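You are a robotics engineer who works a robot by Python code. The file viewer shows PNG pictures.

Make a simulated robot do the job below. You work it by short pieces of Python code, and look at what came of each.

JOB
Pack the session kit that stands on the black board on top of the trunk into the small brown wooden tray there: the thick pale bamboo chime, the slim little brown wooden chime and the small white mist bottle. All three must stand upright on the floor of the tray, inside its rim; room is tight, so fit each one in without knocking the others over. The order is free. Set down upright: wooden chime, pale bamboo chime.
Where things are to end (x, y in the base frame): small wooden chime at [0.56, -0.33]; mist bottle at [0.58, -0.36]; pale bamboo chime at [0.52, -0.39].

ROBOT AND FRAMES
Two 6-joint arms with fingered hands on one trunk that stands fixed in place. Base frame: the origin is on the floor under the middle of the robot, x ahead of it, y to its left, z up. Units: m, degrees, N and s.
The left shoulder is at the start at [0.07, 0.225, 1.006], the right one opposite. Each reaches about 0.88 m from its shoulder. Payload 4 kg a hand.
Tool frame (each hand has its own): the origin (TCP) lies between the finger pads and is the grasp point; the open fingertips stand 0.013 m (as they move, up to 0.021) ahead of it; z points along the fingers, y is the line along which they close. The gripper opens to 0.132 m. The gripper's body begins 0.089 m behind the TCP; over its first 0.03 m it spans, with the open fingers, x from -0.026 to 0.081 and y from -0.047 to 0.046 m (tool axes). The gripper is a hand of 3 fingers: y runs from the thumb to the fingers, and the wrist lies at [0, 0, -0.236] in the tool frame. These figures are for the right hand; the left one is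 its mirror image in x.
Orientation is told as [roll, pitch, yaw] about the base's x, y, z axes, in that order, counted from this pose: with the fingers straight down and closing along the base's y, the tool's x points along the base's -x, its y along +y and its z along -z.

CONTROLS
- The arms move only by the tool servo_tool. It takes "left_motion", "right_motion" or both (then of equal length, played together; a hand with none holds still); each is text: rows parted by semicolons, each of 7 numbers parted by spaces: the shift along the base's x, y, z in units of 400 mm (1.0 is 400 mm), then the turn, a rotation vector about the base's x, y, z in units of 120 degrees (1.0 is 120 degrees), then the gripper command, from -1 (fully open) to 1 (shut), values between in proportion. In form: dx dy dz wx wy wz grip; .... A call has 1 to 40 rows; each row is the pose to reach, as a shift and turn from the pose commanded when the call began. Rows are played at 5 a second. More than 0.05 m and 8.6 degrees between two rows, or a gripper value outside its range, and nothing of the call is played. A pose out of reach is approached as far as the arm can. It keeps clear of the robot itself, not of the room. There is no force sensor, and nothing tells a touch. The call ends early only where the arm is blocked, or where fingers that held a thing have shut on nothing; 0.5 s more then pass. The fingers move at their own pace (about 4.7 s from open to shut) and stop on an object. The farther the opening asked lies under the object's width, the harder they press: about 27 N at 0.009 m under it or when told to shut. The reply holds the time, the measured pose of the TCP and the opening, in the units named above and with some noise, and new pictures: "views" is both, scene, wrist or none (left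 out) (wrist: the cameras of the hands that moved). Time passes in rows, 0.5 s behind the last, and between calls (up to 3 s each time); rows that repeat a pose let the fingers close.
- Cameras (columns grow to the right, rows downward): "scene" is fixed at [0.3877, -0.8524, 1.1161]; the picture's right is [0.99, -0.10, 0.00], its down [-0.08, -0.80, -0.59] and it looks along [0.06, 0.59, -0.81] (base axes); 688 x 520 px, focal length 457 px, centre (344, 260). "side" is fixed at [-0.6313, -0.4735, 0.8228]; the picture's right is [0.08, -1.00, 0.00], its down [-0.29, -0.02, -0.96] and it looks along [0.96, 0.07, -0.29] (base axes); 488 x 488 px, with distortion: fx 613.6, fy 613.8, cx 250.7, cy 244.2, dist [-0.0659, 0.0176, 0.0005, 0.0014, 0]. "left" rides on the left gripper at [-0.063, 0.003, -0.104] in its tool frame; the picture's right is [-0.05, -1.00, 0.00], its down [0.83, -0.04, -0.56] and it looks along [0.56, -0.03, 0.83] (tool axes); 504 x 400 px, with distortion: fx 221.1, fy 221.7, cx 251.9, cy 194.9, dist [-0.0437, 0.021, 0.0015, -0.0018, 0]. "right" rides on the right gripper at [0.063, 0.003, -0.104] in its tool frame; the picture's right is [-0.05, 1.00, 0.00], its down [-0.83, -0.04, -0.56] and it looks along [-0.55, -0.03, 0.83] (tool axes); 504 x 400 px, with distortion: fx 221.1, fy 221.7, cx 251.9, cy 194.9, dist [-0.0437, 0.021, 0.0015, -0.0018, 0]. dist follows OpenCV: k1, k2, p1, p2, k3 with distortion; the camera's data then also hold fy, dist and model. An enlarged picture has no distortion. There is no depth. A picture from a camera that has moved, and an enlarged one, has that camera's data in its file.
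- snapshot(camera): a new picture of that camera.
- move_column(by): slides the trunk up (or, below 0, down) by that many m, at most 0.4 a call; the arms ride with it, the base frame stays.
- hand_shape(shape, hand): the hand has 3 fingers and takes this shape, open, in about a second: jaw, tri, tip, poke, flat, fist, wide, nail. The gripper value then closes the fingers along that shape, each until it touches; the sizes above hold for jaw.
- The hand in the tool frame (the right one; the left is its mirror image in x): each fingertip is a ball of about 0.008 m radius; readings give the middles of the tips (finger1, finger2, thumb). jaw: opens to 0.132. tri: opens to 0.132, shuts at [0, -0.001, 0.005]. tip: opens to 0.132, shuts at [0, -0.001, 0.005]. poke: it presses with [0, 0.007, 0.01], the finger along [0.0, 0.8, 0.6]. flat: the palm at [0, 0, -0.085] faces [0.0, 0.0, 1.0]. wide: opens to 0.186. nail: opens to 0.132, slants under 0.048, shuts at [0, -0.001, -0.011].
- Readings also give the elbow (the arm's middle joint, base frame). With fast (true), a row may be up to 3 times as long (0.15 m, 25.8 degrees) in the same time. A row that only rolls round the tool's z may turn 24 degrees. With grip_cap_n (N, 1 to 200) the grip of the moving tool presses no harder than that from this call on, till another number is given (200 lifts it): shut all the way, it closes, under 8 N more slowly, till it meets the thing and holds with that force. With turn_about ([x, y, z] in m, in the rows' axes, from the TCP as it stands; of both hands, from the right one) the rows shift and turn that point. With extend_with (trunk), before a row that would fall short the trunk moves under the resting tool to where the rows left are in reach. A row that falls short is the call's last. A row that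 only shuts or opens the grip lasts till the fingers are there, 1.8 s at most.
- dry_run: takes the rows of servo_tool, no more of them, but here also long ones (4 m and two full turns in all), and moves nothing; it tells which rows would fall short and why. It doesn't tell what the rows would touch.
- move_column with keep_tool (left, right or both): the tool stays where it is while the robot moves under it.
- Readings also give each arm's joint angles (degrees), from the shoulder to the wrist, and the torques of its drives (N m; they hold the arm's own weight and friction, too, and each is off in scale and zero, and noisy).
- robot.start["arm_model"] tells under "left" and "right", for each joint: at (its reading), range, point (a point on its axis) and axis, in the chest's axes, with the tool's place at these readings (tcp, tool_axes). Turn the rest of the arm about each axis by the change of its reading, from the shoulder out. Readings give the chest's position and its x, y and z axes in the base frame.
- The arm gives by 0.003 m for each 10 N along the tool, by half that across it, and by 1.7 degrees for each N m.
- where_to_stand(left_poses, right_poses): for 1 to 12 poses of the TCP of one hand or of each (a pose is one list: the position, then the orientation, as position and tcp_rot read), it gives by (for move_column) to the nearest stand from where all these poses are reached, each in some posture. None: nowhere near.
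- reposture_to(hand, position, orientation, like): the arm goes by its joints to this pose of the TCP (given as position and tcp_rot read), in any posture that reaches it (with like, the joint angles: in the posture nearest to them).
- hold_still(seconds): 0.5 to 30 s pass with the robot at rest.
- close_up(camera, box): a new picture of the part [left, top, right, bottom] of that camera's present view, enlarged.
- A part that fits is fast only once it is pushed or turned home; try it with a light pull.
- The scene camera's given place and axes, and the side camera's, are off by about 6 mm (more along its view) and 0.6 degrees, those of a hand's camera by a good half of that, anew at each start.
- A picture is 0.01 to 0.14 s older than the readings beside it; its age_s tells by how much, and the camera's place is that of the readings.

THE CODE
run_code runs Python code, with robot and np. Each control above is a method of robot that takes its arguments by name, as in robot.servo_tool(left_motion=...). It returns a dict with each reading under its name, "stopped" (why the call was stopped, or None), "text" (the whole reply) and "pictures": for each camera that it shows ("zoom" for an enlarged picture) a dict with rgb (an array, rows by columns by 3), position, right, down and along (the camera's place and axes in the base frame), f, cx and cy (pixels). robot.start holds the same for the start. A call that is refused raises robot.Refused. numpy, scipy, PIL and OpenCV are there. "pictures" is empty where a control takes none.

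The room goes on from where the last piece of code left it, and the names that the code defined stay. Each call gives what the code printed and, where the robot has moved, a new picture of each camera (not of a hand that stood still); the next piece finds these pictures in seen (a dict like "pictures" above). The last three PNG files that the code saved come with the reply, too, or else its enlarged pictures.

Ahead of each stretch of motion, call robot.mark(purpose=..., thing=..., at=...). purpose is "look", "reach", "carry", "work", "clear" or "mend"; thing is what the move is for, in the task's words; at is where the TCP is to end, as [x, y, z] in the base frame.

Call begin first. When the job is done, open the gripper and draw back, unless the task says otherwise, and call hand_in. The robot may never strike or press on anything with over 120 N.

Request:
begin()

```text
The code runs in /workdir/runs/start0.
clock: 0.0
left_position: [0.6269, 0.0008, 0.6166]
left_tcp_rot: [0.4, -0.1, 0.5]
left_finger_gap: 0.1321
left_shape: jaw
left_fingertips: [[-0.0119, 0.0738, 0.0058], [0.012, 0.0739, 0.0056], [-0.0008, -0.0755, 0.0032]]
left_joint angles: [102.3, -24.6, 0.0, 50.8, 5.6, -49.7, 111.0]
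left_joint torques: [18.88, 2.02, 0.29, -3.56, 0.07, -0.01, 0.18]
left_elbow: [0.3645, 0.0929, 1.0377]
right_position: [0.3554, -0.4352, 0.5771]
right_tcp_rot: [-0.2, -0.1, 0.0]
right_finger_gap: 0.1317
right_shape: jaw
right_fingertips: [[0.0118, 0.0742, 0.005], [-0.0123, 0.074, 0.0047], [-0.0003, -0.0752, 0.0035]]
right_joint angles: [141.3, 84.5, 0.0, 116.1, 74.1, 52.5, 123.6]
right_joint torques: [6.03, -9.37, -0.22, 0.63, -0.02, -0.02, -0.03]
right_elbow: [0.1135, -0.5448, 1.011]
trunk travel left (down, up): [-0.539, 0.301]
chest position: [0.0199, -0.0, 1.0105]
chest axes: [[0.9998, 0.0003, -0.0191], [-0.0003, 1.0, 0.0001], [0.0191, 0.0, 0.9998]]
at 0 s; pictures: scene, right, left, side
```

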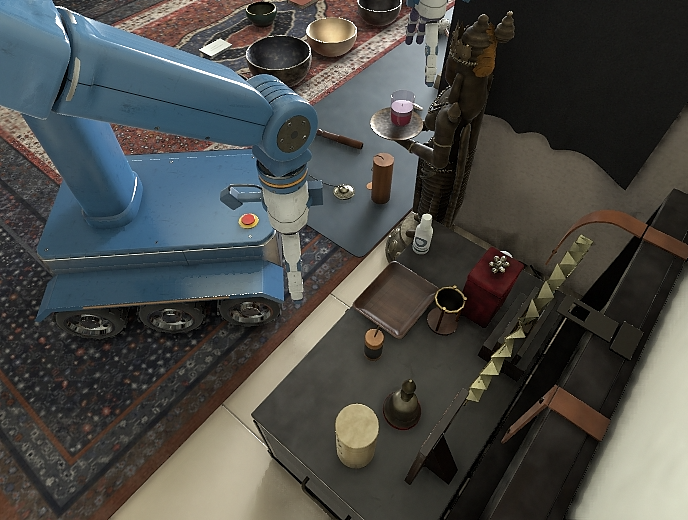

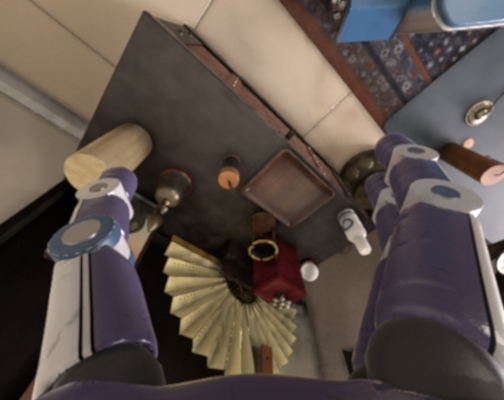

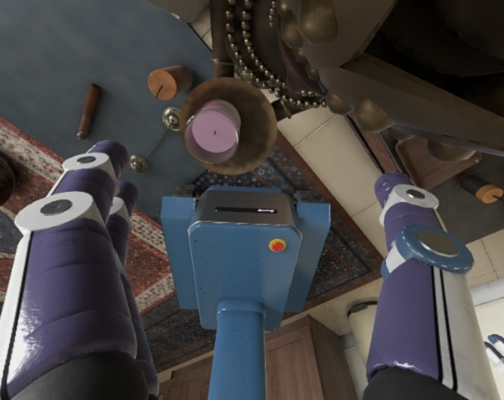

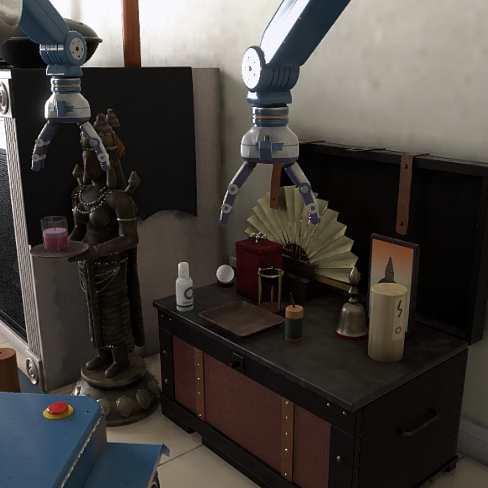

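```python
from PIL import Image
import json
print(robot.start.keys())
for k,v in robot.start['pictures'].items():
    print(k,{a:b for a,b in v.items() if a!='rgb'})
print(robot.start['arm_model'])
Z={}
def cu(cam,box,name):
    r=robot.close_up(camera=cam,box=box)
    p=r['pictures']['zoom']; Z[name]=p
    Image.fromarray(p['rgb']).save(name+'.png')
    print(name,p['rgb'].shape,{a:b for a,b in p.items() if a!='rgb'})
cu('scene',[320,190,520,390],'s1')
cu('scene',[300,320,480,500],'s2')
cu('side',[150,230,330,380],'d1')
```

```text
dict_keys(['stopped', 'text', 'clock', 'left_position', 'left_tcp_rot', 'left_finger_gap', 'left_shape', 'left_fingertips', 'left_joint angles', 'left_joint torques', 'left_elbow', 'right_position', 'right_tcp_rot', 'right_finger_gap', 'right_shape', 'right_fingertips', 'right_joint angles', 'right_joint torques', 'right_elbow', 'trunk travel left (down, up)', 'chest position', 'chest axes', 'pictures', 'arm_model'])
scene {'position': array([ 0.3877, -0.8524,  1.1161]), 'right': array([ 0.9949, -0.1007,  0.    ]), 'down': array([-0.0811, -0.8018, -0.592 ]), 'along': array([ 0.0596,  0.589 , -0.8059]), 'f': 457.3, 'cx': 344.0, 'cy': 260.0, 'age_s': 0.037}
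right {'position': array([ 0.2902, -0.4299,  0.6814]), 'right': array([ 5.360e-02,  9.986e-01, -5.000e-04]), 'down': array([ 0.8299, -0.0443,  0.5561]), 'along': array([ 0.5553, -0.0303, -0.8311]), 'f': 221.1, 'cx': 251.9, 'cy': 194.9, 'fy': 221.7, 'dist': array([-0.0437,  0.021 ,  0.0015, -0.0018,  0.    ]), 'model': 'radial', 'age_s': 0.036}
left {'position': array([0.6896, 0.0028, 0.7204]), 'right': array([ 0.0606, -0.9981, -0.0076]), 'down': array([-0.8306, -0.0546,  0.5543]), 'along': array([-0.5536, -0.0272, -0.8323]), 'f': 221.1, 'cx': 251.9, 'cy': 194.9, 'fy': 221.7, 'dist': array([-0.0437,  0.021 ,  0.0015, -0.0018,  0.    ]), 'model': 'radial', 'age_s': 0.048}
side {'position': array([-0.6313, -0.4735,  0.8228]), 'right': array([ 0.0757, -0.9971,  0.    ]), 'down': array([-0.2851, -0.0216, -0.9583]), 'along': array([ 0.9555,  0.0725, -0.2859]), 'f': 613.6, 'cx': 250.7, 'cy': 244.2, 'fy': 613.8, 'dist': array([-0.0659,  0.0176,  0.0005,  0.0014,  0.    ]), 'model': 'radial', 'age_s': 0.05}
{'left': {'at': [102.34, -24.58, 0.0, 50.76, 5.57, -49.75, 110.96], 'range': [[-66.0, 170.0], [-23.0, 147.0], [0.0, 0.0], [2.0, 144.0], [-164.0, 164.0], [-115.0, 115.0], [-172.0, 172.0]], 'point': [[0.0509, 0.1551, -0.0036], [0.0509, 0.2251, -0.0036], [0.1365, 0.1848, 0.0168], [0.3432, 0.0909, 0.0354], [0.4344, 0.0545, -0.0042], [0.594, -0.0023, -0.138], [0.5962, -0.0019, -0.1929]], 'axis': [[0.0, -1.0, 0.0001], [-0.2324, 0.0001, 0.9726], [0.0, 0.0, 0.0], [0.4046, 0.9094, 0.0966], [-0.7394, 0.2631, 0.6197], [-0.3504, -0.9364, -0.0206], [-0.039, -0.0073, 0.9992]], 'slides': [False, False, False, False, False, False, False], 'tcp': [0.6033, -0.0006, -0.3741], 'tool_axes': [[-0.9992, -0.0073, -0.0391], [-0.0076, 0.9999, 0.007], [0.039, 0.0073, -0.9992]]}, 'right': {'at': [141.25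, 84.49, 0.0, 116.07, 74.11, 52.51, 123.6], 'range': [[-66.0, 170.0], [-23.0, 147.0], [0.0, 0.0], [2.0, 144.0], [-164.0, 164.0], [-115.0, 115.0], [-172.0, 172.0]], 'point': [[0.0509, -0.1549, -0.0036], [0.0509, -0.2249, -0.0036], [0.0566, -0.3213, 0.0037], [0.0935, -0.546, 0.0026], [0.1752, -0.5284, -0.0626], [0.3231, -0.434, -0.1882], [0.3253, -0.434, -0.2432]], 'axis': [[0.0, -1.0, 0.0001], [0.7917, 0.0, -0.6109], [0.0, 0.0, 0.0], [0.6081, 0.096, 0.7881], [0.6854, 0.4375, -0.5821], [-0.5518, 0.8336, -0.0232], [0.0401, -0.0013, -0.9992]], 'slides': [False, False, False, False, False, False, False], 'tcp': [0.3326, -0.4343, -0.4244], 'tool_axes': [[-0.9992, 0.0013, -0.0401], [0.0013, 1.0, -0.0013], [0.0401, -0.0013, -0.9992]]}}
s1 (520, 688, 3) {'position': array([ 0.3877, -0.8524,  1.1161]), 'right': array([ 0.9949, -0.1007,  0.    ]), 'down': array([-0.0811, -0.8018, -0.592 ]), 'along': array([ 0.0596,  0.589 , -0.8059]), 'f': 1189.0, 'cx': 146.4, 'cy': 182.0, 'age_s': 0.037}
s2 (520, 688, 3) {'position': array([ 0.3877, -0.8524,  1.1161]), 'right': array([ 0.9949, -0.1007,  0.    ]), 'down': array([-0.0811, -0.8018, -0.592 ]), 'along': array([ 0.0596,  0.589 , -0.8059]), 'f': 1321.1, 'cx': 211.1, 'cy': -173.3, 'age_s': 0.037}
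d1 (488, 488, 3) {'position': array([-0.6313, -0.4735,  0.8228]), 'right': array([ 0.0757, -0.9971,  0.    ]), 'down': array([-0.2851, -0.0216, -0.9583]), 'along': array([ 0.9555,  0.0725, -0.2859]), 'f': 1656.2, 'cx': 273.4, 'cy': 79.0, 'age_s': 0.05}
at 0 s; pictures: s1.png, s2.png, d1.png
```

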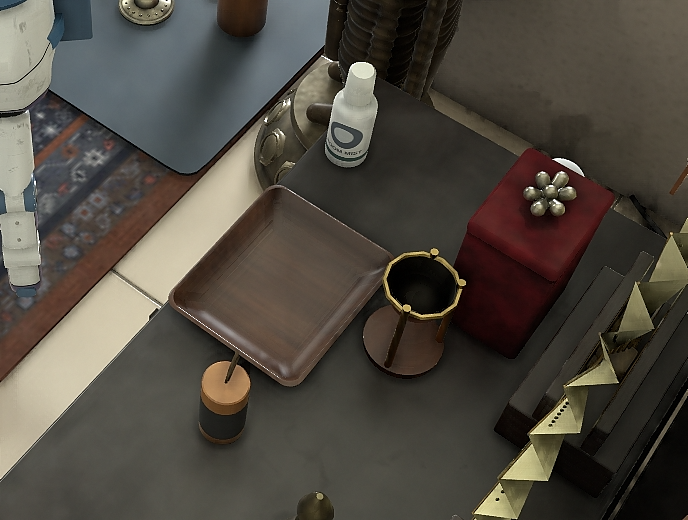

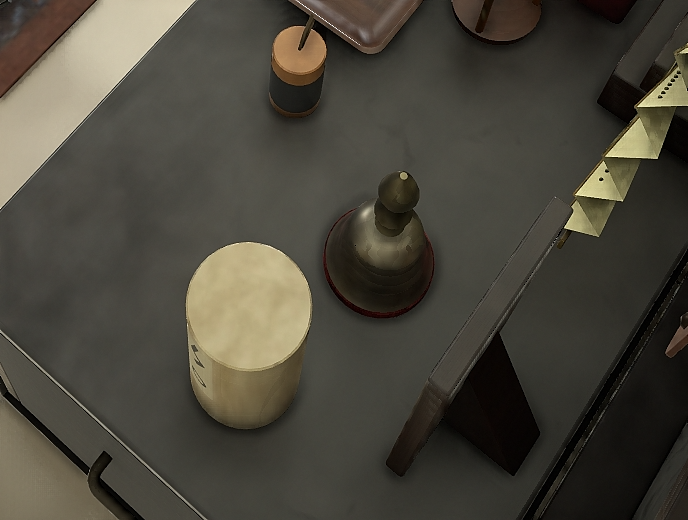

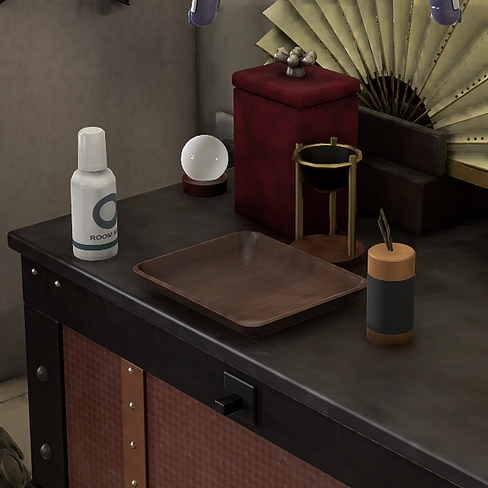

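```python
cu('scene',[345,250,460,365],'s3')
cu('side',[190,280,320,350],'d2')
cu('side',[325,265,425,370],'d3')
```

```text
s3 (520, 688, 3) {'position': array([ 0.3877, -0.8524,  1.1161]), 'right': array([ 0.9949, -0.1007,  0.    ]), 'down': array([-0.0811, -0.8018, -0.592 ]), 'along': array([ 0.0596,  0.589 , -0.8059]), 'f': 2067.9, 'cx': 79.5, 'cy': 45.2, 'age_s': 0.037}
d2 (488, 488, 3) {'position': array([-0.6313, -0.4735,  0.8228]), 'right': array([ 0.0757, -0.9971,  0.    ]), 'down': array([-0.2851, -0.0216, -0.9583]), 'along': array([ 0.9555,  0.0725, -0.2859]), 'f': 2297.1, 'cx': 227.9, 'cy': -21.6, 'age_s': 0.05}
d3 (488, 488, 3) {'position': array([-0.6313, -0.4735,  0.8228]), 'right': array([ 0.0757, -0.9971,  0.    ]), 'down': array([-0.2851, -0.0216, -0.9583]), 'along': array([ 0.9555,  0.0725, -0.2859]), 'f': 2830.9, 'cx': -332.2, 'cy': -96.0, 'age_s': 0.05}
at 0 s; pictures: s3.png, d2.png, d3.png
```

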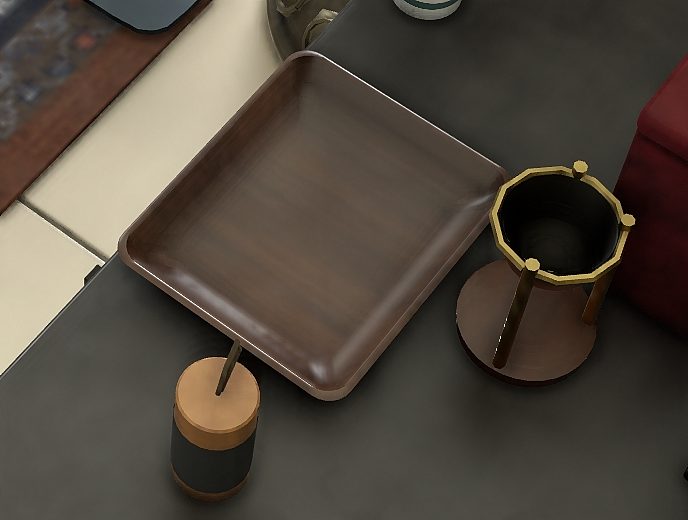

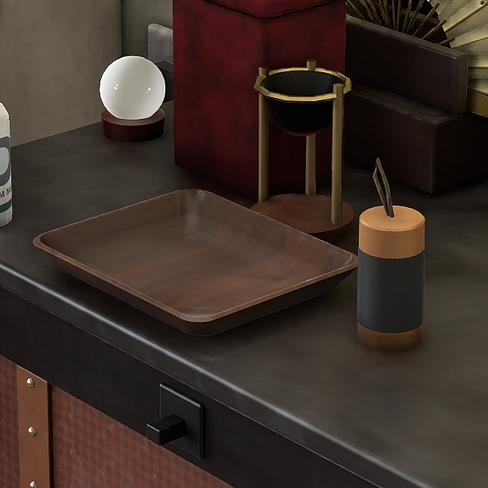

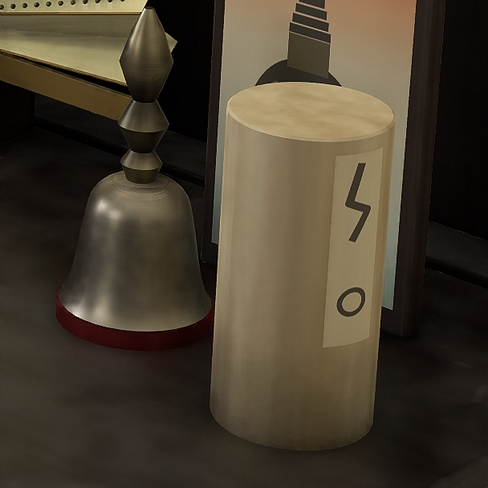

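```python
cu('scene',[380,195,470,280],'s4')
cu('side',[150,245,232,327],'d4')
cu('right',[190,120,390,280],'r1')
```

```text
s4 (520, 688, 3) {'position': array([ 0.3877, -0.8524,  1.1161]), 'right': array([ 0.9949, -0.1007,  0.    ]), 'down': array([-0.0811, -0.8018, -0.592 ]), 'along': array([ 0.0596,  0.589 , -0.8059]), 'f': 2797.7, 'cx': -151.5, 'cy': 397.6, 'age_s': 0.037}
d4 (488, 488, 3) {'position': array([-0.6313, -0.4735,  0.8228]), 'right': array([ 0.0757, -0.9971,  0.    ]), 'down': array([-0.2851, -0.0216, -0.9583]), 'along': array([ 0.9555,  0.0725, -0.2859]), 'f': 3635.2, 'cx': 598.5, 'cy': -4.4, 'age_s': 0.05}
r1 (396, 504, 3) {'position': array([ 0.2902, -0.4299,  0.6814]), 'right': array([ 5.360e-02,  9.986e-01, -5.000e-04]), 'down': array([ 0.8299, -0.0443,  0.5561]), 'along': array([ 0.5553, -0.0303, -0.8311]), 'f': 537.3, 'cx': 156.0, 'cy': 185.7, 'age_s': 0.036}
at 0 s; pictures: s4.png, d4.png, r1.png
```

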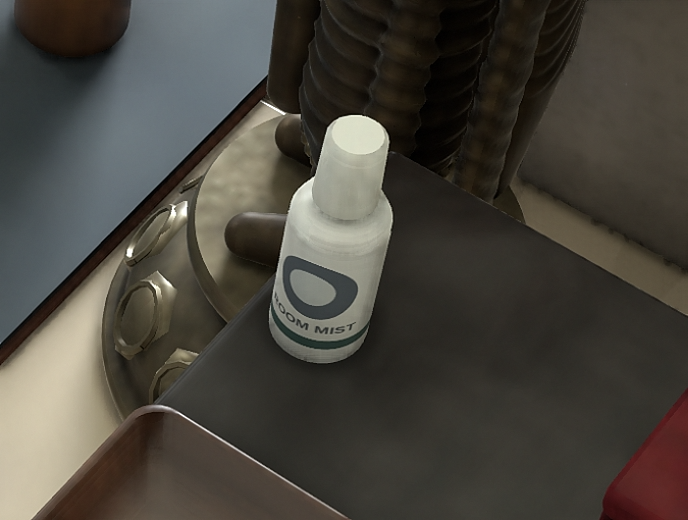

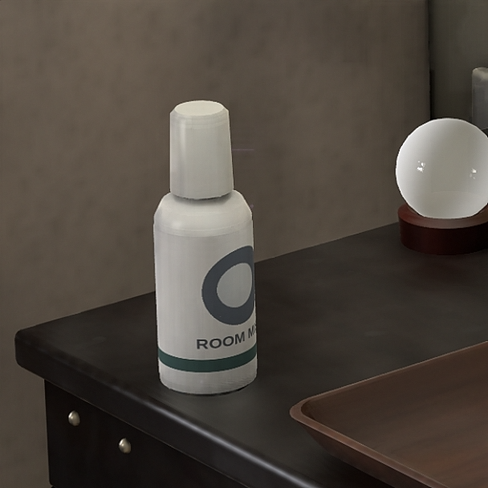

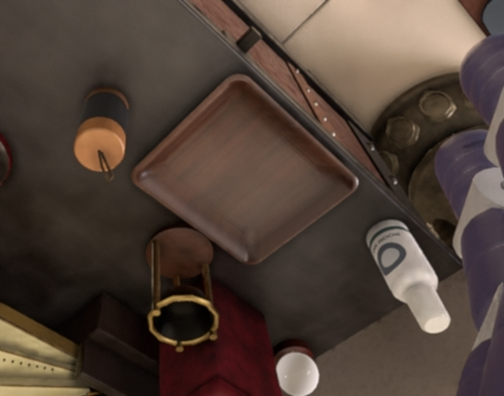

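```python
import cv2
def ray(p,u,v):
    if isinstance(p,str): p=Z[p]
    if 'dist' in p and p.get('dist') is not None:
        K=np.array([[p['f'],0,p['cx']],[0,p.get('fy',p['f']),p['cy']],[0,0,1.]])
        x,y=cv2.undistortPoints(np.array([[[u,v]]],float),K,np.array(p['dist'],float))[0,0]
    else:
        x=(u-p['cx'])/p['f']; y=(v-p['cy'])/p['f']
    d=np.array(p['along'])+x*np.array(p['right'])+y*np.array(p['down'])
    return np.array(p['position'],float),d/np.linalg.norm(d)
def proj(p,X):
    if isinstance(p,str): p=Z[p]
    X=np.atleast_2d(X)-p['position']
    c=np.stack([X@p['right'],X@p['down'],X@p['along']],1)
    if 'dist' in p and p.get('dist') is not None:
        K=np.array([[p['f'],0,p['cx']],[0,p.get('fy',p['f']),p['cy']],[0,0,1.]])
        return cv2.projectPoints(c,np.zeros(3),np.zeros(3),K,np.array(p['dist'],float))[0][:,0]
    return np.stack([p['cx']+p['f']*c[:,0]/c[:,2],p['cy']+p['f']*c[:,1]/c[:,2]],1)
def tri(obs):
    A=np.zeros((3,3));b=np.zeros(3);R=[]
    for o in obs:
        c,d=ray(*o);M=np.eye(3)-np.outer(d,d);A+=M;b+=M@c;R.append((c,M))
    X=np.linalg.solve(A,b)
    return X.round(4),[round(float(np.linalg.norm(M@(X-c))),4) for c,M in R]
def onz(p,u,v,z):
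    c,d=ray(p,u,v);return (c+d*(z-c[2])/d[2]).round(4)
P={'bottle':[('s4',358,134),('d4',199,107),('r1',434,323)],
'small':[('s3',218,391),('d2',391,215),('r1',100,150)],
'bamboo':[('s2',249,305),('d3',311,111)],
'tY':[('s3',308,52),('d2',34,241),('r1',358,183)],
'tmx':[('s3',119,247),('d2',200,320),('r1',238,74)],
'tmy':[('s3',335,399),('d2',358,262),('r1',132,178)],
'tX':[('s3',511,176),('d2',190,189),('r1',251,263)],
'ball':[('d4',450,170),('r1',297,374)],
}
for k,o in P.items():
    print(k,tri(o), tri(o[:2]), tri([o[0],o[-1]]))
```

```text
bottle (array([ 0.6242, -0.2318,  0.3973]), [0.002, 0.0038, 0.0041]) (array([ 0.6258, -0.232 ,  0.3991]), [0.0021, 0.0021]) (array([ 0.6281, -0.2274,  0.3892]), [0.0009, 0.0009])
small (array([ 0.4783, -0.4771,  0.3616]), [0.0037, 0.0041, 0.0053]) (array([ 0.4822, -0.4762,  0.3618]), [0.0024, 0.0024]) (array([ 0.4797, -0.4777,  0.3547]), [0.0034, 0.0034])
bamboo (array([ 0.4282, -0.6494,  0.4255]), [0.0028, 0.0028]) (array([ 0.4282, -0.6494,  0.4255]), [0.0028, 0.0028]) (array([ 0.4282, -0.6494,  0.4255]), [0.0028, 0.0028])
tY (array([ 0.5535, -0.2747,  0.3075]), [0.0041, 0.0038, 0.006]) (array([ 0.5574, -0.275 ,  0.3087]), [0.002, 0.002]) (array([ 0.5598, -0.2662,  0.29  ]), [0.0018, 0.0018])
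tmx (array([ 0.449 , -0.3781,  0.3125]), [0.0046, 0.0029, 0.006]) (array([ 0.4537, -0.3776,  0.3125]), [0.0012, 0.0012]) (array([ 0.4514, -0.3746,  0.2998]), [0.004, 0.004])
tmy (array([ 0.5348, -0.4605,  0.3102]), [0.0031, 0.0047, 0.005]) (array([ 0.5383, -0.459 ,  0.31  ]), [0.0027, 0.0027]) (array([ 0.5362, -0.4616,  0.3045]), [0.003, 0.003])
tX (array([ 0.6358, -0.3575,  0.3091]), [0.0025, 0.0042, 0.0055]) (array([ 0.6387, -0.356 ,  0.3102]), [0.0018, 0.0018]) (array([ 0.6383, -0.3568,  0.3027]), [0.0033, 0.0033])
ball (array([ 0.7705, -0.3076,  0.3267]), [0.0017, 0.0017]) (array([ 0.7705, -0.3076,  0.3267]), [0.0017, 0.0017]) (array([ 0.7705, -0.3076,  0.3267]), [0.0017, 0.0017])
at 0 s; pictures: none, as the robot has not moved
```

```python
cu('scene',[215,150,345,310],'s5')
cu('side',[205,110,335,240],'d5')
cu('side',[15,80,155,270],'d6')
```

```text
s5 (520, 688, 3) {'position': array([ 0.3877, -0.8524,  1.1161]), 'right': array([ 0.9949, -0.1007,  0.    ]), 'down': array([-0.0811, -0.8018, -0.592 ]), 'along': array([ 0.0596,  0.589 , -0.8059]), 'f': 1486.3, 'cx': 552.0, 'cy': 357.5, 'age_s': 0.037}
d5 (488, 488, 3) {'position': array([-0.6313, -0.4735,  0.8228]), 'right': array([ 0.0757, -0.9971,  0.    ]), 'down': array([-0.2851, -0.0216, -0.9583]), 'along': array([ 0.9555,  0.0725, -0.2859]), 'f': 2294.0, 'cx': 171.7, 'cy': 503.7, 'age_s': 0.05}
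d6 (488, 488, 3) {'position': array([-0.6313, -0.4735,  0.8228]), 'right': array([ 0.0757, -0.9971,  0.    ]), 'down': array([-0.2851, -0.0216, -0.9583]), 'along': array([ 0.9555,  0.0725, -0.2859]), 'f': 1553.2, 'cx': 650.0, 'cy': 422.0, 'age_s': 0.05}
at 0 s; pictures: s5.png, d5.png, d6.png
```

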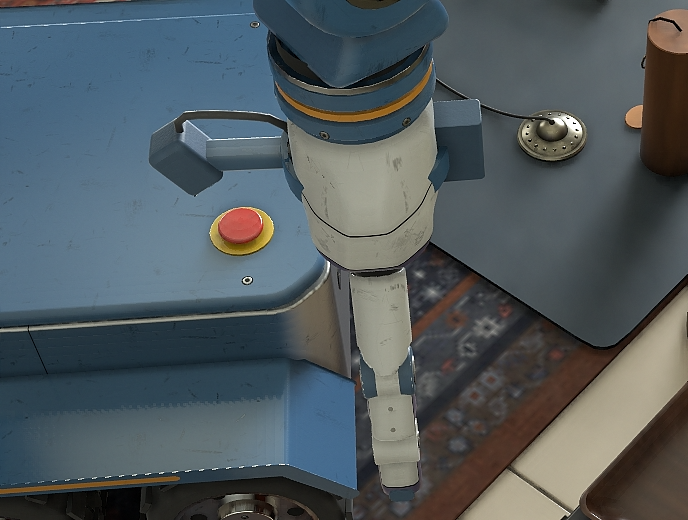

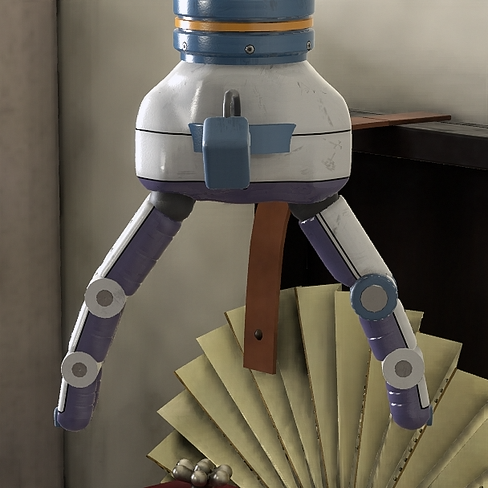

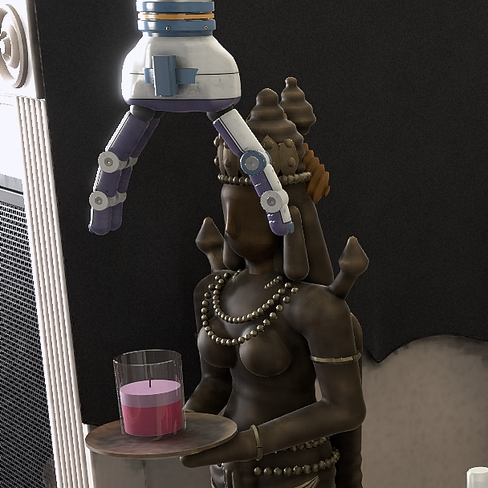

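```python
cu('scene',[360,0,530,170],'s6')
cu('right',[50,90,250,260],'r2')
cu('side',[215,170,435,370],'d7')
```

```text
s6 (520, 688, 3) {'position': array([ 0.3877, -0.8524,  1.1161]), 'right': array([ 0.9949, -0.1007,  0.    ]), 'down': array([-0.0811, -0.8018, -0.592 ]), 'along': array([ 0.0596,  0.589 , -0.8059]), 'f': 1398.9, 'cx': 35.1, 'cy': 795.3, 'age_s': 0.037}
r2 (396, 504, 3) {'position': array([ 0.2902, -0.4299,  0.6814]), 'right': array([ 5.360e-02,  9.986e-01, -5.000e-04]), 'down': array([ 0.8299, -0.0443,  0.5561]), 'along': array([ 0.5553, -0.0303, -0.8311]), 'f': 505.5, 'cx': 489.2, 'cy': 245.0, 'age_s': 0.036}
d7 (488, 488, 3) {'position': array([-0.6313, -0.4735,  0.8228]), 'right': array([ 0.0757, -0.9971,  0.    ]), 'down': array([-0.2851, -0.0216, -0.9583]), 'along': array([ 0.9555,  0.0725, -0.2859]), 'f': 1352.3, 'cx': 78.9, 'cy': 186.7, 'age_s': 0.05}
at 0 s; pictures: s6.png, r2.png, d7.png
```

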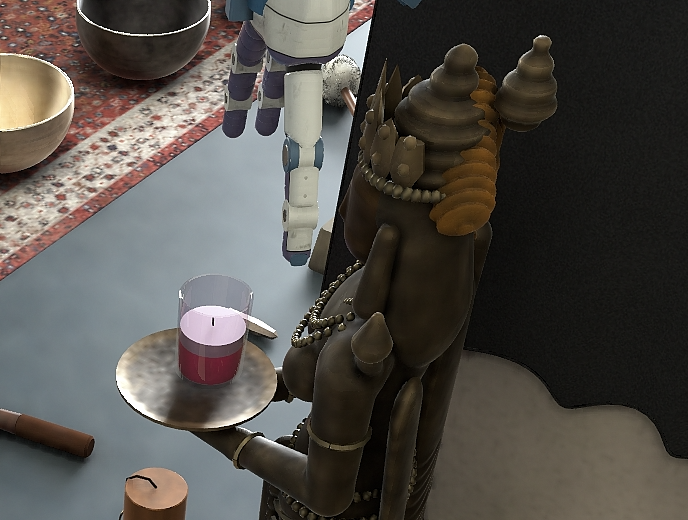

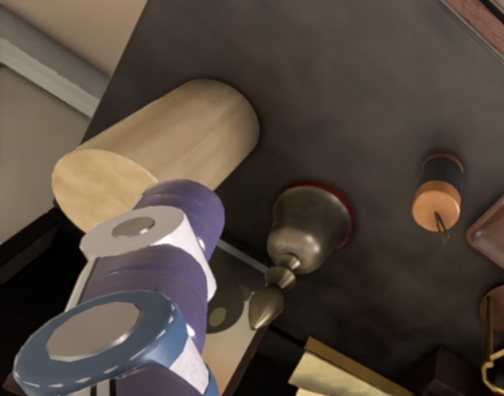

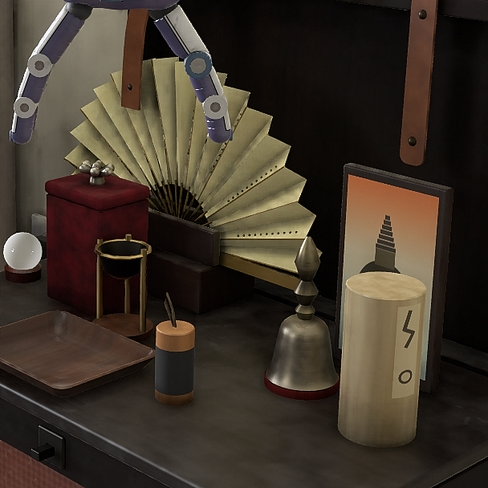

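```python
from scipy.spatial.transform import Rotation as Rot
from scipy.optimize import least_squares
R0=np.diag([-1.,1,-1])
def Rtool(rpy): return Rot.from_euler('xyz',rpy,degrees=True).as_matrix()@R0
def tips(r,h): return np.array(r[h+'_position'])+np.array(r[h+'_fingertips'])@Rtool(r[h+'_tcp_rot']).T
S=robot.start
TR=tips(S,'right');TL=tips(S,'left')
for n in ['s5','d5','r2','r1']: print(n,proj(n,TR).round(1).tolist())
for n in ['s6','d6']: print(n,proj(n,TL).round(1).tolist())
Z['L0']=S['pictures']['left'];Z['R0']=S['pictures']['right'];Z['S0']=S['pictures']['scene'];Z['D0']=S['pictures']['side']
print(proj('R0',TR),proj('L0',TL))
cu('left',[120,40,320,270],'l1')
cu('left',[384,100,504,220],'l2')
cu('side',[20,380,100,440],'d8')
```

```text
s5 [[360.7, 217.8], [410.1, 213.9], [397.3, 472.8]]
d5 [[84.7, 413.3], [91.1, 399.3], [424.6, 408.4]]
r2 [[794.7, 161.2], [768.5, 247.1], [186.2, 237.6]]
r1 [[480.7, 96.6], [452.9, 187.9], [-166.0, 177.9]]
s6 [[260.3, 123.4], [226.3, 125.0], [291.8, 245.3]]
d6 [[117.1, 219.6], [105.6, 224.0], [286.7, 221.8]]
[[383.15070725 158.89483399]
 [372.31442311 195.89007024]
 [120.6753742  191.81805681]] [[113.91563372 154.64717849]
 [125.17231541 192.12710959]
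 [380.9043662  187.17005425]]
l1 (396, 504, 3) {'position': array([0.6896, 0.0028, 0.7204]), 'right': array([ 0.0606, -0.9981, -0.0076]), 'down': array([-0.8306, -0.0546,  0.5543]), 'along': array([-0.5536, -0.0272, -0.8323]), 'f': 373.8, 'cx': 306.6, 'cy': 267.4, 'age_s': 0.048}
l2 (396, 504, 3) {'position': array([0.6896, 0.0028, 0.7204]), 'right': array([ 0.0606, -0.9981, -0.0076]), 'down': array([-0.8306, -0.0546,  0.5543]), 'along': array([-0.5536, -0.0272, -0.8323]), 'f': 711.0, 'cx': -357.5, 'cy': 313.9, 'age_s': 0.048}
d8 (488, 488, 3) {'position': array([-0.6313, -0.4735,  0.8228]), 'right': array([ 0.0757, -0.9971,  0.    ]), 'down': array([-0.2851, -0.0216, -0.9583]), 'along': array([ 0.9555,  0.0725, -0.2859]), 'f': 3620.4, 'cx': 1384.7, 'cy': -746.3, 'age_s': 0.05}
at 0 s; pictures: l1.png, l2.png, d8.png
```

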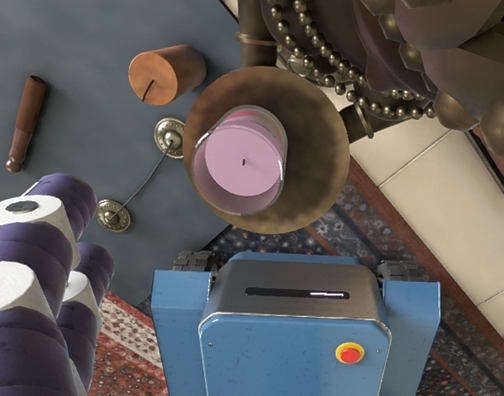

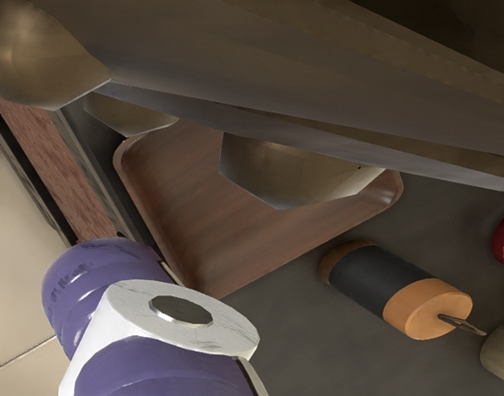

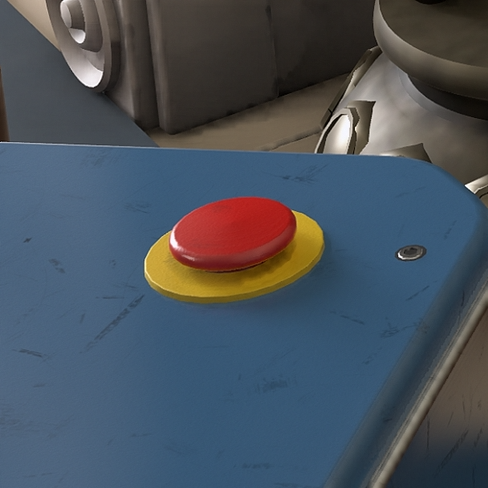

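```python
def camof(n): return {'s':'scene','d':'side','r':'right','l':'left'}[n[0].lower()]
CAMS=['scene','side','right','left']
def corr(n,x):
    p=dict(Z[n]); i=CAMS.index(camof(n)); q=x[6*i:6*i+6]
    M=np.stack([p['right'],p['down'],p['along']],1)
    p['position']=p['position']+M@q[:3]
    M2=M@Rot.from_rotvec(q[3:]).as_matrix()
    p['right'],p['down'],p['along']=M2.T
    return p
P['small'].append(('l2',440,316))
P['estop']=[('s5',241,224),('d8',232,229),('l1',348,354)]
P['screw']=[('s5',247.5,280),('d8',411,253),('l1',379,351)]
P['wick']=[('s6',213,318),('d6',150,380),('l1',244,164)]
P['floorchime']=[('s6',156,486),('l1',153,80)]
P['cymbal']=[('s5',552,124),('l1',170,141)]
P['belltop']=[('s2',403,175),('d3',150,7),('r2',254,328)]
P['post']=[('s3',532,264),('d2',338,86),('r1',153,315)]
P['spike']=[('s6',378,314),('d6',353,237)]
P['crown']=[('s6',462,50),('d6',267,91)]
P['bamboo']=[('s2',249,305),('d3',311,111)]
KN=[('d5',75,413,TR[0]),('d5',411,412,TR[2]),('d6',100,223,TL[0]),('d6',281,223,TL[2]),('s5',401,479,TR[2]),('s6',266,124,TL[0]),('s6',233,126,TL[1]),('s6',296,250,TL[2])]
KN[2]=('d6',100,223,TL[1])
def ba(P,KN):
    names=list(P)
    X0=np.concatenate([np.zeros(24)]+[tri(P[k])[0] for k in names])
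    sig=np.concatenate([[.004,.004,.007]+[np.radians(.45)]*3]*2+[[.0022,.0022,.004]+[np.radians(.28)]*3]*2)
    def res(x):
        r=list(x[:24]/sig)
        for j,k in enumerate(names):
            X=x[24+3*j:27+3*j]
            for n,u,v in P[k]:
                p=corr(n,x); d=np.linalg.norm(X-p['position'])
                s=0.002 if k[0]=='t' or k in('crown','spike','cymbal') else 0.001
                r+=list((proj(p,X)[0]-[u,v])/p['f']*d/s)
        for n,u,v,X in KN:
            p=corr(n,x); d=np.linalg.norm(X-p['position'])
            r+=list((proj(p,X)[0]-[u,v])/p['f']*d/0.0015)
        return np.array(r)
    o=least_squares(res,X0,loss='soft_l1',f_scale=1.5,x_scale=0.005)
    print('cost',o.cost,len(o.fun),np.abs(o.fun).max())
    print(np.round(o.x[:24].reshape(4,6)*[1000,1000,1000,57.3,57.3,57.3],2))
    out={k:o.x[24+3*j:27+3*j] for j,k in enumerate(names)}
    for k in names: print(k,out[k].round(4))
    return o.x[:24],out
CX,PT=ba(P,KN)
def C(n): return corr(n,CX)
```

```text
cost 19.13756710916774 132 1.86236625928326
[[ 2.96 -2.81 -2.13 -0.13 -0.41 -0.03]
 [ 0.57  0.26 -4.03  0.04  0.21  0.03]
 [-0.01  4.1   2.2  -0.24 -0.05  0.1 ]
 [-1.12  0.37  4.77  0.03 -0.03  0.3 ]]
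bottle [ 0.6202 -0.237   0.4028]
small [ 0.4787 -0.4792  0.3643]
bamboo [ 0.4258 -0.6521  0.4276]
tY [ 0.5515 -0.2785  0.3125]
tmx [ 0.4489 -0.3804  0.3157]
tmy [ 0.5341 -0.4627  0.3137]
tX [ 0.6329 -0.3609  0.3145]
ball [ 0.7828 -0.3095  0.324 ]
estop [ 0.2251 -0.0907  0.2771]
screw [ 0.229  -0.141   0.2705]
wick [0.6073 0.0411 0.4815]
floorchime [0.6086 0.2031 0.1758]
cymbal [0.4889 0.2441 0.0244]
belltop [ 0.5148 -0.5961  0.4394]
post [ 0.61   -0.4488  0.3907]
spike [ 0.6716 -0.1234  0.5947]
crown [ 0.7184 -0.0418  0.7136]
at 0 s; pictures: none, as the robot has not moved
```

```python
def rad(n,X,du):
    p=C(n); return du/2*((X-p['position'])@p['along'])/p['f']
print('small r',rad('s3',PT['small'],259-176),rad('d2',PT['small'],425-359))
print('bamboo r',rad('s2',PT['bamboo'],312-187),rad('d3',PT['bamboo'],395-227)*0.975)
print('bottle r',rad('d4',PT['bottle']-[0,0,.05],254-154),'cap',rad('d4',PT['bottle'],230-169),rad('d4',PT['bottle'],234-170))
def zat(n,u,v,xy,r):
    c,d=ray(C(n),u,v); h=np.linalg.norm(d[:2]); t=(np.linalg.norm(xy-c[:2])-r)/h; return round(c[2]+t*d[2],4)
print('base z',zat('d2',390,350,PT['small'][:2],.017),zat('d3',292,450,PT['bamboo'][:2],.033),zat('d4',208,394,PT['bottle'][:2],.018))
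print('base z scene',zat('s3',207,501,PT['small'][:2],.017),zat('s2',243,429,PT['bamboo'][:2],.033),zat('s4',312,363,PT['bottle'][:2],.018))
print('bottle shoulder, cap base',zat('d4',203,235,PT['bottle'][:2],.018),zat('d4',203,199,PT['bottle'][:2],.011))
def T(*o): return tri([(C(n),u,v) for n,u,v in o])
print('cord tip',T(('s3',238,342),('d2',378,158),('r1',110,180)))
print('frame top far',T(('s2',556,197),('d7',344,164)),'near',T(('s2',428,384),('d7',446,190)))
print('box top',T(('s1',468,224),('d1',300,100)),T(('s1',530,150),('d1',233,75)))
print('posts',T(('s3',580,167),('d2',263,68)),T(('s3',627,220),('d2',311,61)))
print('statue elbow',T(('s6',330,500),('d6',345,410)),'plate',T(('s6',196,378),('d6',161,432)))
cen=np.mean([PT[k] for k in ['tY','tmx','tmy','tX']],0);print(cen)
e1=(PT['tY']-PT['tmx']+PT['tX']-PT['tmy'])/2;e2=(PT['tX']-PT['tY']+PT['tmy']-PT['tmx'])/2
print(e1,np.linalg.norm(e1),np.degrees(np.arctan2(e1[1],e1[0])),e2,np.linalg.norm(e2),np.degrees(np.arctan2(e2[1],e2[0])))
cu('scene',[350,255,442,342],'s7')
cu('side',[195,295,290,345],'d9')
for n in ['s7','d9']:
    im=(255*(np.clip(Z[n]['rgb']/160.,0,1))**0.8).astype(np.uint8)
    Image.fromarray(im).resize((im.shape[1]*2,im.shape[0]*2),Image.BICUBIC).save(n+'.png')
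```

```text
small r 0.016721267791383262 0.017175014396419958
bamboo r 0.032060568680373845 0.0322576831284556
bottle r 0.01857939683766925 cap 0.011213781438066357 0.011765278885840112
base z 0.296 0.2967 0.2969
base z scene 0.2952 0.3002 0.2971
bottle shoulder, cap base 0.3598 0.3712
cord tip (array([ 0.4855, -0.4717,  0.3923]), [0.001, 0.0013, 0.0017])
frame top far (array([ 0.5785, -0.6323,  0.4884]), [0.0007, 0.0007]) near (array([ 0.4996, -0.711 ,  0.4886]), [0.0015, 0.0015])
box top (array([ 0.6592, -0.4027,  0.4203]), [0.0005, 0.0005]) (array([ 0.7214, -0.3422,  0.4215]), [0.0004, 0.0004])
posts (array([ 0.6408, -0.4032,  0.3885]), [0.0001, 0.0001]) (array([ 0.6536, -0.431 ,  0.3892]), [0.0001, 0.0001])
statue elbow (array([ 0.6707, -0.1104,  0.4366]), [0.0036, 0.0036]) plate (array([0.5971, 0.0313, 0.4373]), [0.001, 0.001])
[ 0.54180569 -0.37061622  0.31408954]
[ 0.10070686  0.1019168  -0.00115628] 0.14328379019260776 45.34212982650141 [ 8.32983575e-02 -8.23209813e-02  1.84683729e-07] 0.1171125967888532 -44.66188196174568
s7 (520, 688, 3) {'position': array([ 0.3877, -0.8524,  1.1161]), 'right': array([ 0.9949, -0.1007,  0.    ]), 'down': array([-0.0811, -0.8018, -0.592 ]), 'along': array([ 0.0596,  0.589 , -0.8059]), 'f': 2733.4, 'cx': 33.2, 'cy': 29.9, 'age_s': 0.037}
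d9 (488, 488, 3) {'position': array([-0.6313, -0.4735,  0.8228]), 'right': array([ 0.0757, -0.9971,  0.    ]), 'down': array([-0.2851, -0.0216, -0.9583]), 'along': array([ 0.9555,  0.0725, -0.2859]), 'f': 3144.9, 'cx': 286.1, 'cy': -145.0, 'age_s': 0.05}
at 0 s; pictures: s7.png, d9.png
```

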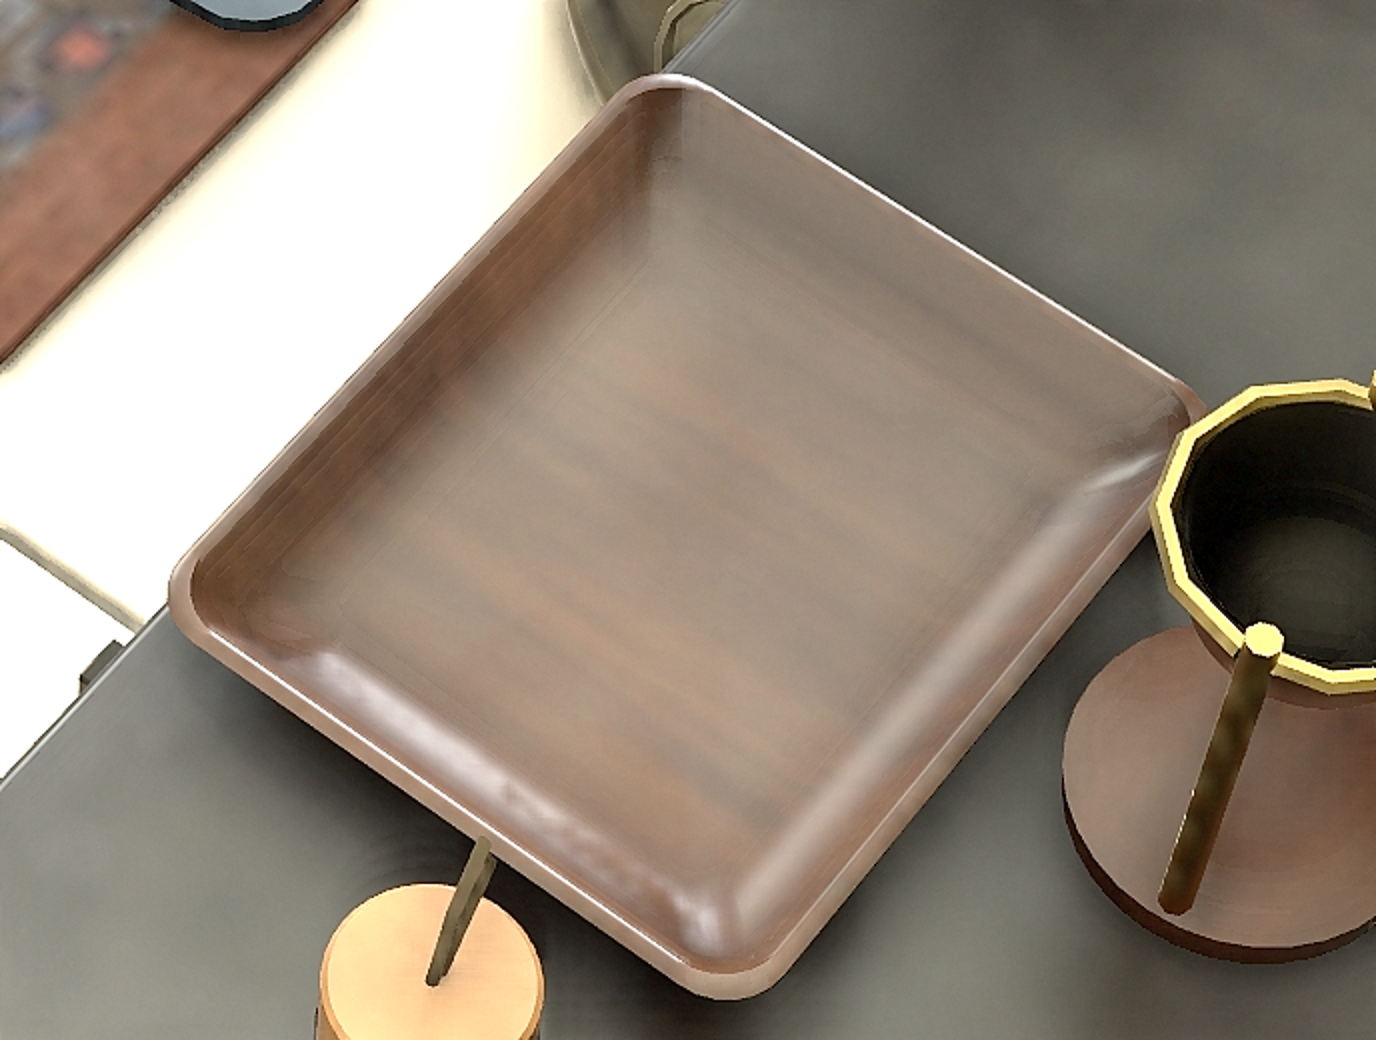

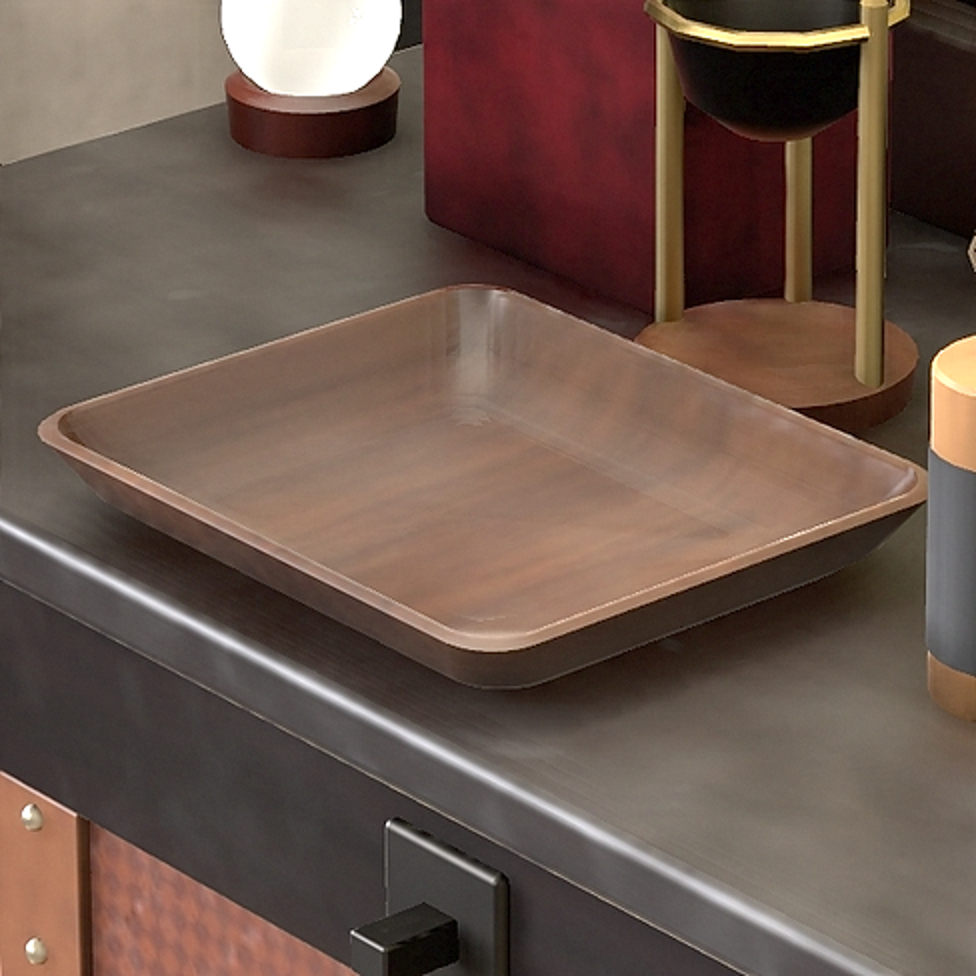

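```python
ang=np.radians(45.3);U=np.array([np.cos(ang),np.sin(ang),0]);V=np.array([np.sin(ang),-np.cos(ang),0])
def tp(u,v,z): return np.array([cen[0],cen[1],z])+u*U+v*V
def rect(p,z,circ=(),gain=150.):
    us=np.arange(-.09,.09,.00025);vs=np.arange(-.075,.075,.00025)
    uu,vv=np.meshgrid(us,vs)
    X=np.array([cen[0],cen[1],z])+uu.reshape(-1,1)*U+vv.reshape(-1,1)*V
    m=proj(p,X).reshape(len(vs),len(us),2).astype(np.float32)
    im=cv2.remap(p['rgb'],m[...,0],m[...,1],cv2.INTER_CUBIC)
    im=(255*np.clip(im/gain,0,1)).astype(np.uint8).copy()
    for u in np.arange(-.08,.081,.01):
        for v in np.arange(-.07,.071,.01):
            cv2.circle(im,(int(round((u+.09)/.00025)),int(round((v+.075)/.00025))),2 if abs(u)<1e-6 or abs(v)<1e-6 else 1,(0,255,255),-1)
    for u,v,r in circ: cv2.circle(im,(int((u+.09)/.00025),int((v+.075)/.00025)),int(r/.00025),(0,255,0),1)
    return im
for k,t in {'small':[.56,-.33],'bottle':[.58,-.36],'bamboo':[.52,-.39]}.items():
    d=np.array(t)-cen[:2];print(k,d@U[:2],d@V[:2])
circ=[(.036,-.02,.017),(.034,.022,.0185),(-.024,0,.032)]
Image.fromarray(np.vstack([np.hstack([rect(C('s7'),.300,circ),rect(C('d9'),.300)]),np.hstack([rect(C('s7'),.314),rect(C('r1'),.314)])])).save('rect.png')
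```

```text
small 0.04166776846405187 -0.015636729386476266
bottle 0.03441167830407213 0.019681101175298612
bamboo -0.02911598808074786 -0.0018650261727657601
at 0 s; pictures: rect.png
```

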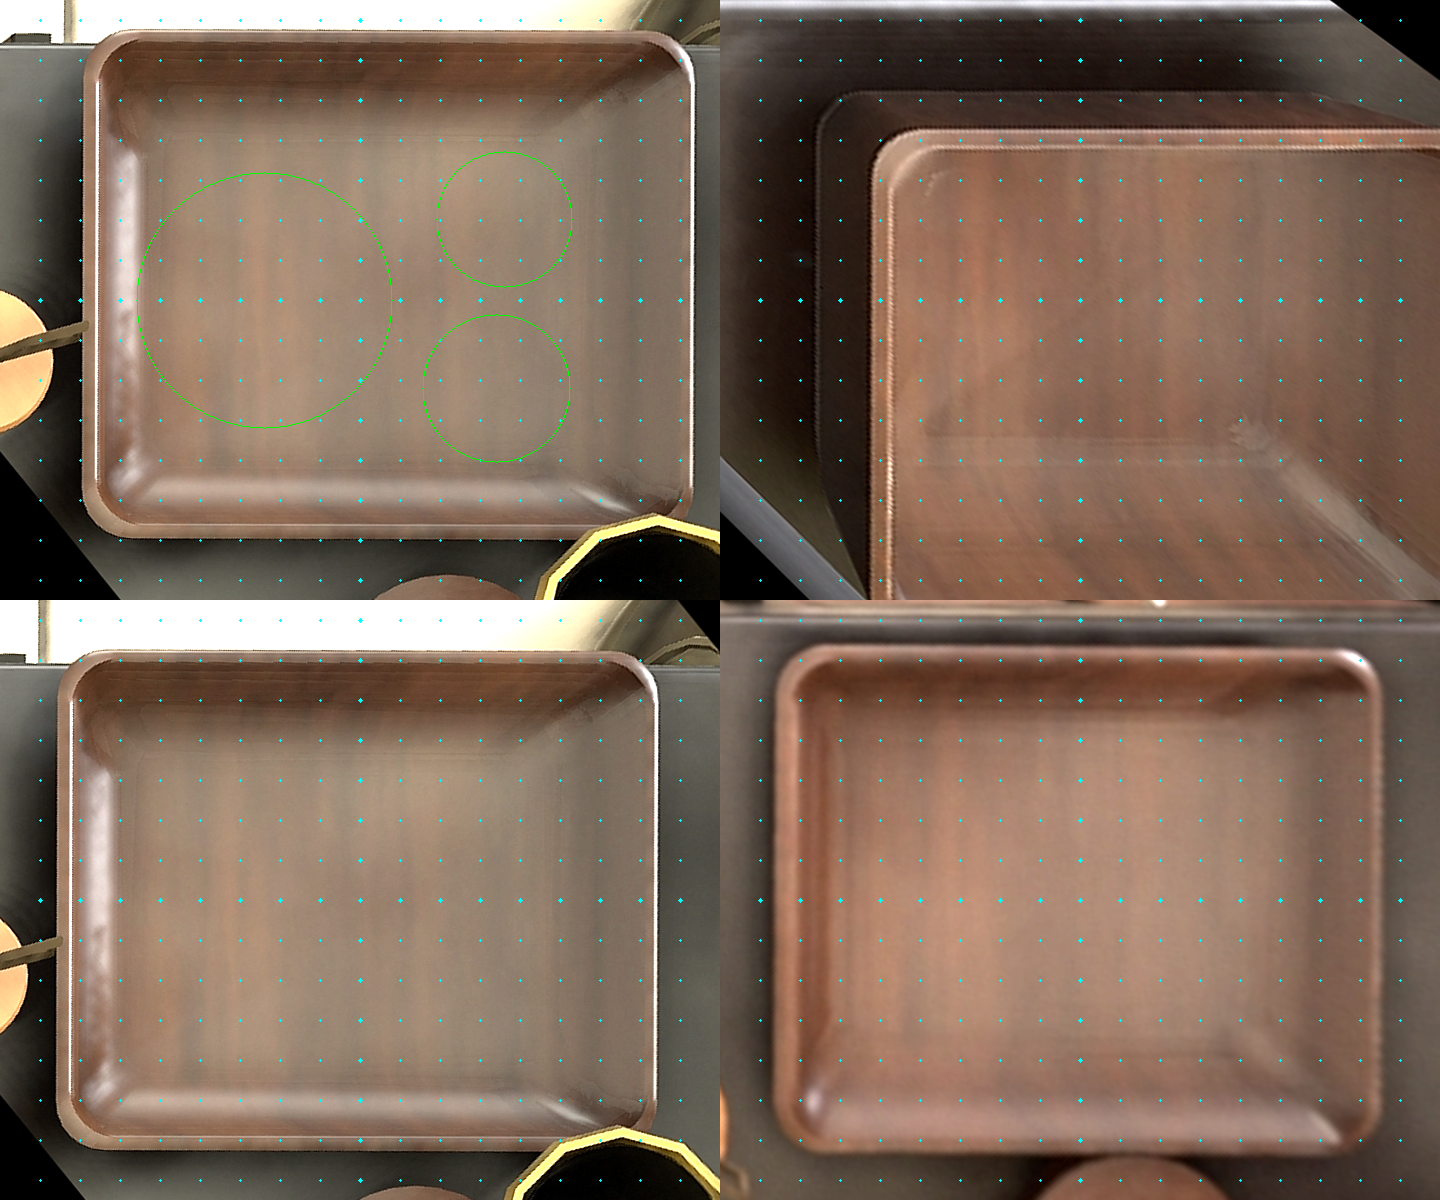

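```python
def avg(cam,box,name,n=8):
    a=[]
    for i in range(n):
        p=robot.close_up(camera=cam,box=box)['pictures']['zoom'];a.append(p['rgb'].astype(np.float32))
    p=dict(p);p['rgb']=np.mean(a,0);Z[name]=p;print(name,np.std(a,0).mean())
avg('scene',[350,255,442,342],'s7a');avg('side',[197,295,288,345],'d9a');avg('right',[238,143,340,233],'r3a')
def rect2(p,z):
    us=np.arange(-.09,.09,.00025);vs=np.arange(-.075,.075,.00025)
    uu,vv=np.meshgrid(us,vs)
    X=np.array([cen[0],cen[1],z])+uu.reshape(-1,1)*U+vv.reshape(-1,1)*V
    m=proj(p,X).reshape(len(vs),len(us),2).astype(np.float32)
    g=cv2.remap(p['rgb'].mean(2).astype(np.float32),m[...,0],m[...,1],cv2.INTER_CUBIC)
    h=cv2.GaussianBlur(g,(0,0),1.2)-cv2.GaussianBlur(g,(0,0),10)
    im=np.repeat(np.clip(128+h*35,0,255).astype(np.uint8)[...,None],3,2).copy()
    for u in np.arange(-.08,.081,.01):
        for v in np.arange(-.07,.071,.01):
            cv2.circle(im,(int(round((u+.09)/.00025)),int(round((v+.075)/.00025))),2 if abs(u)<1e-6 or abs(v)<1e-6 else 1,(255,0,0),-1)
    return im
Image.fromarray(np.vstack([np.hstack([rect2(C('s7a'),.299),rect2(C('d9a'),.299)]),np.hstack([rect2(C('r3a'),.299),rect2(C('d9a'),.314)])])).save('rect.png')
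```

```text
s7a 0.70157
d9a 0.6882962
r3a 2.7844884
at 0 s; pictures: rect.png
```

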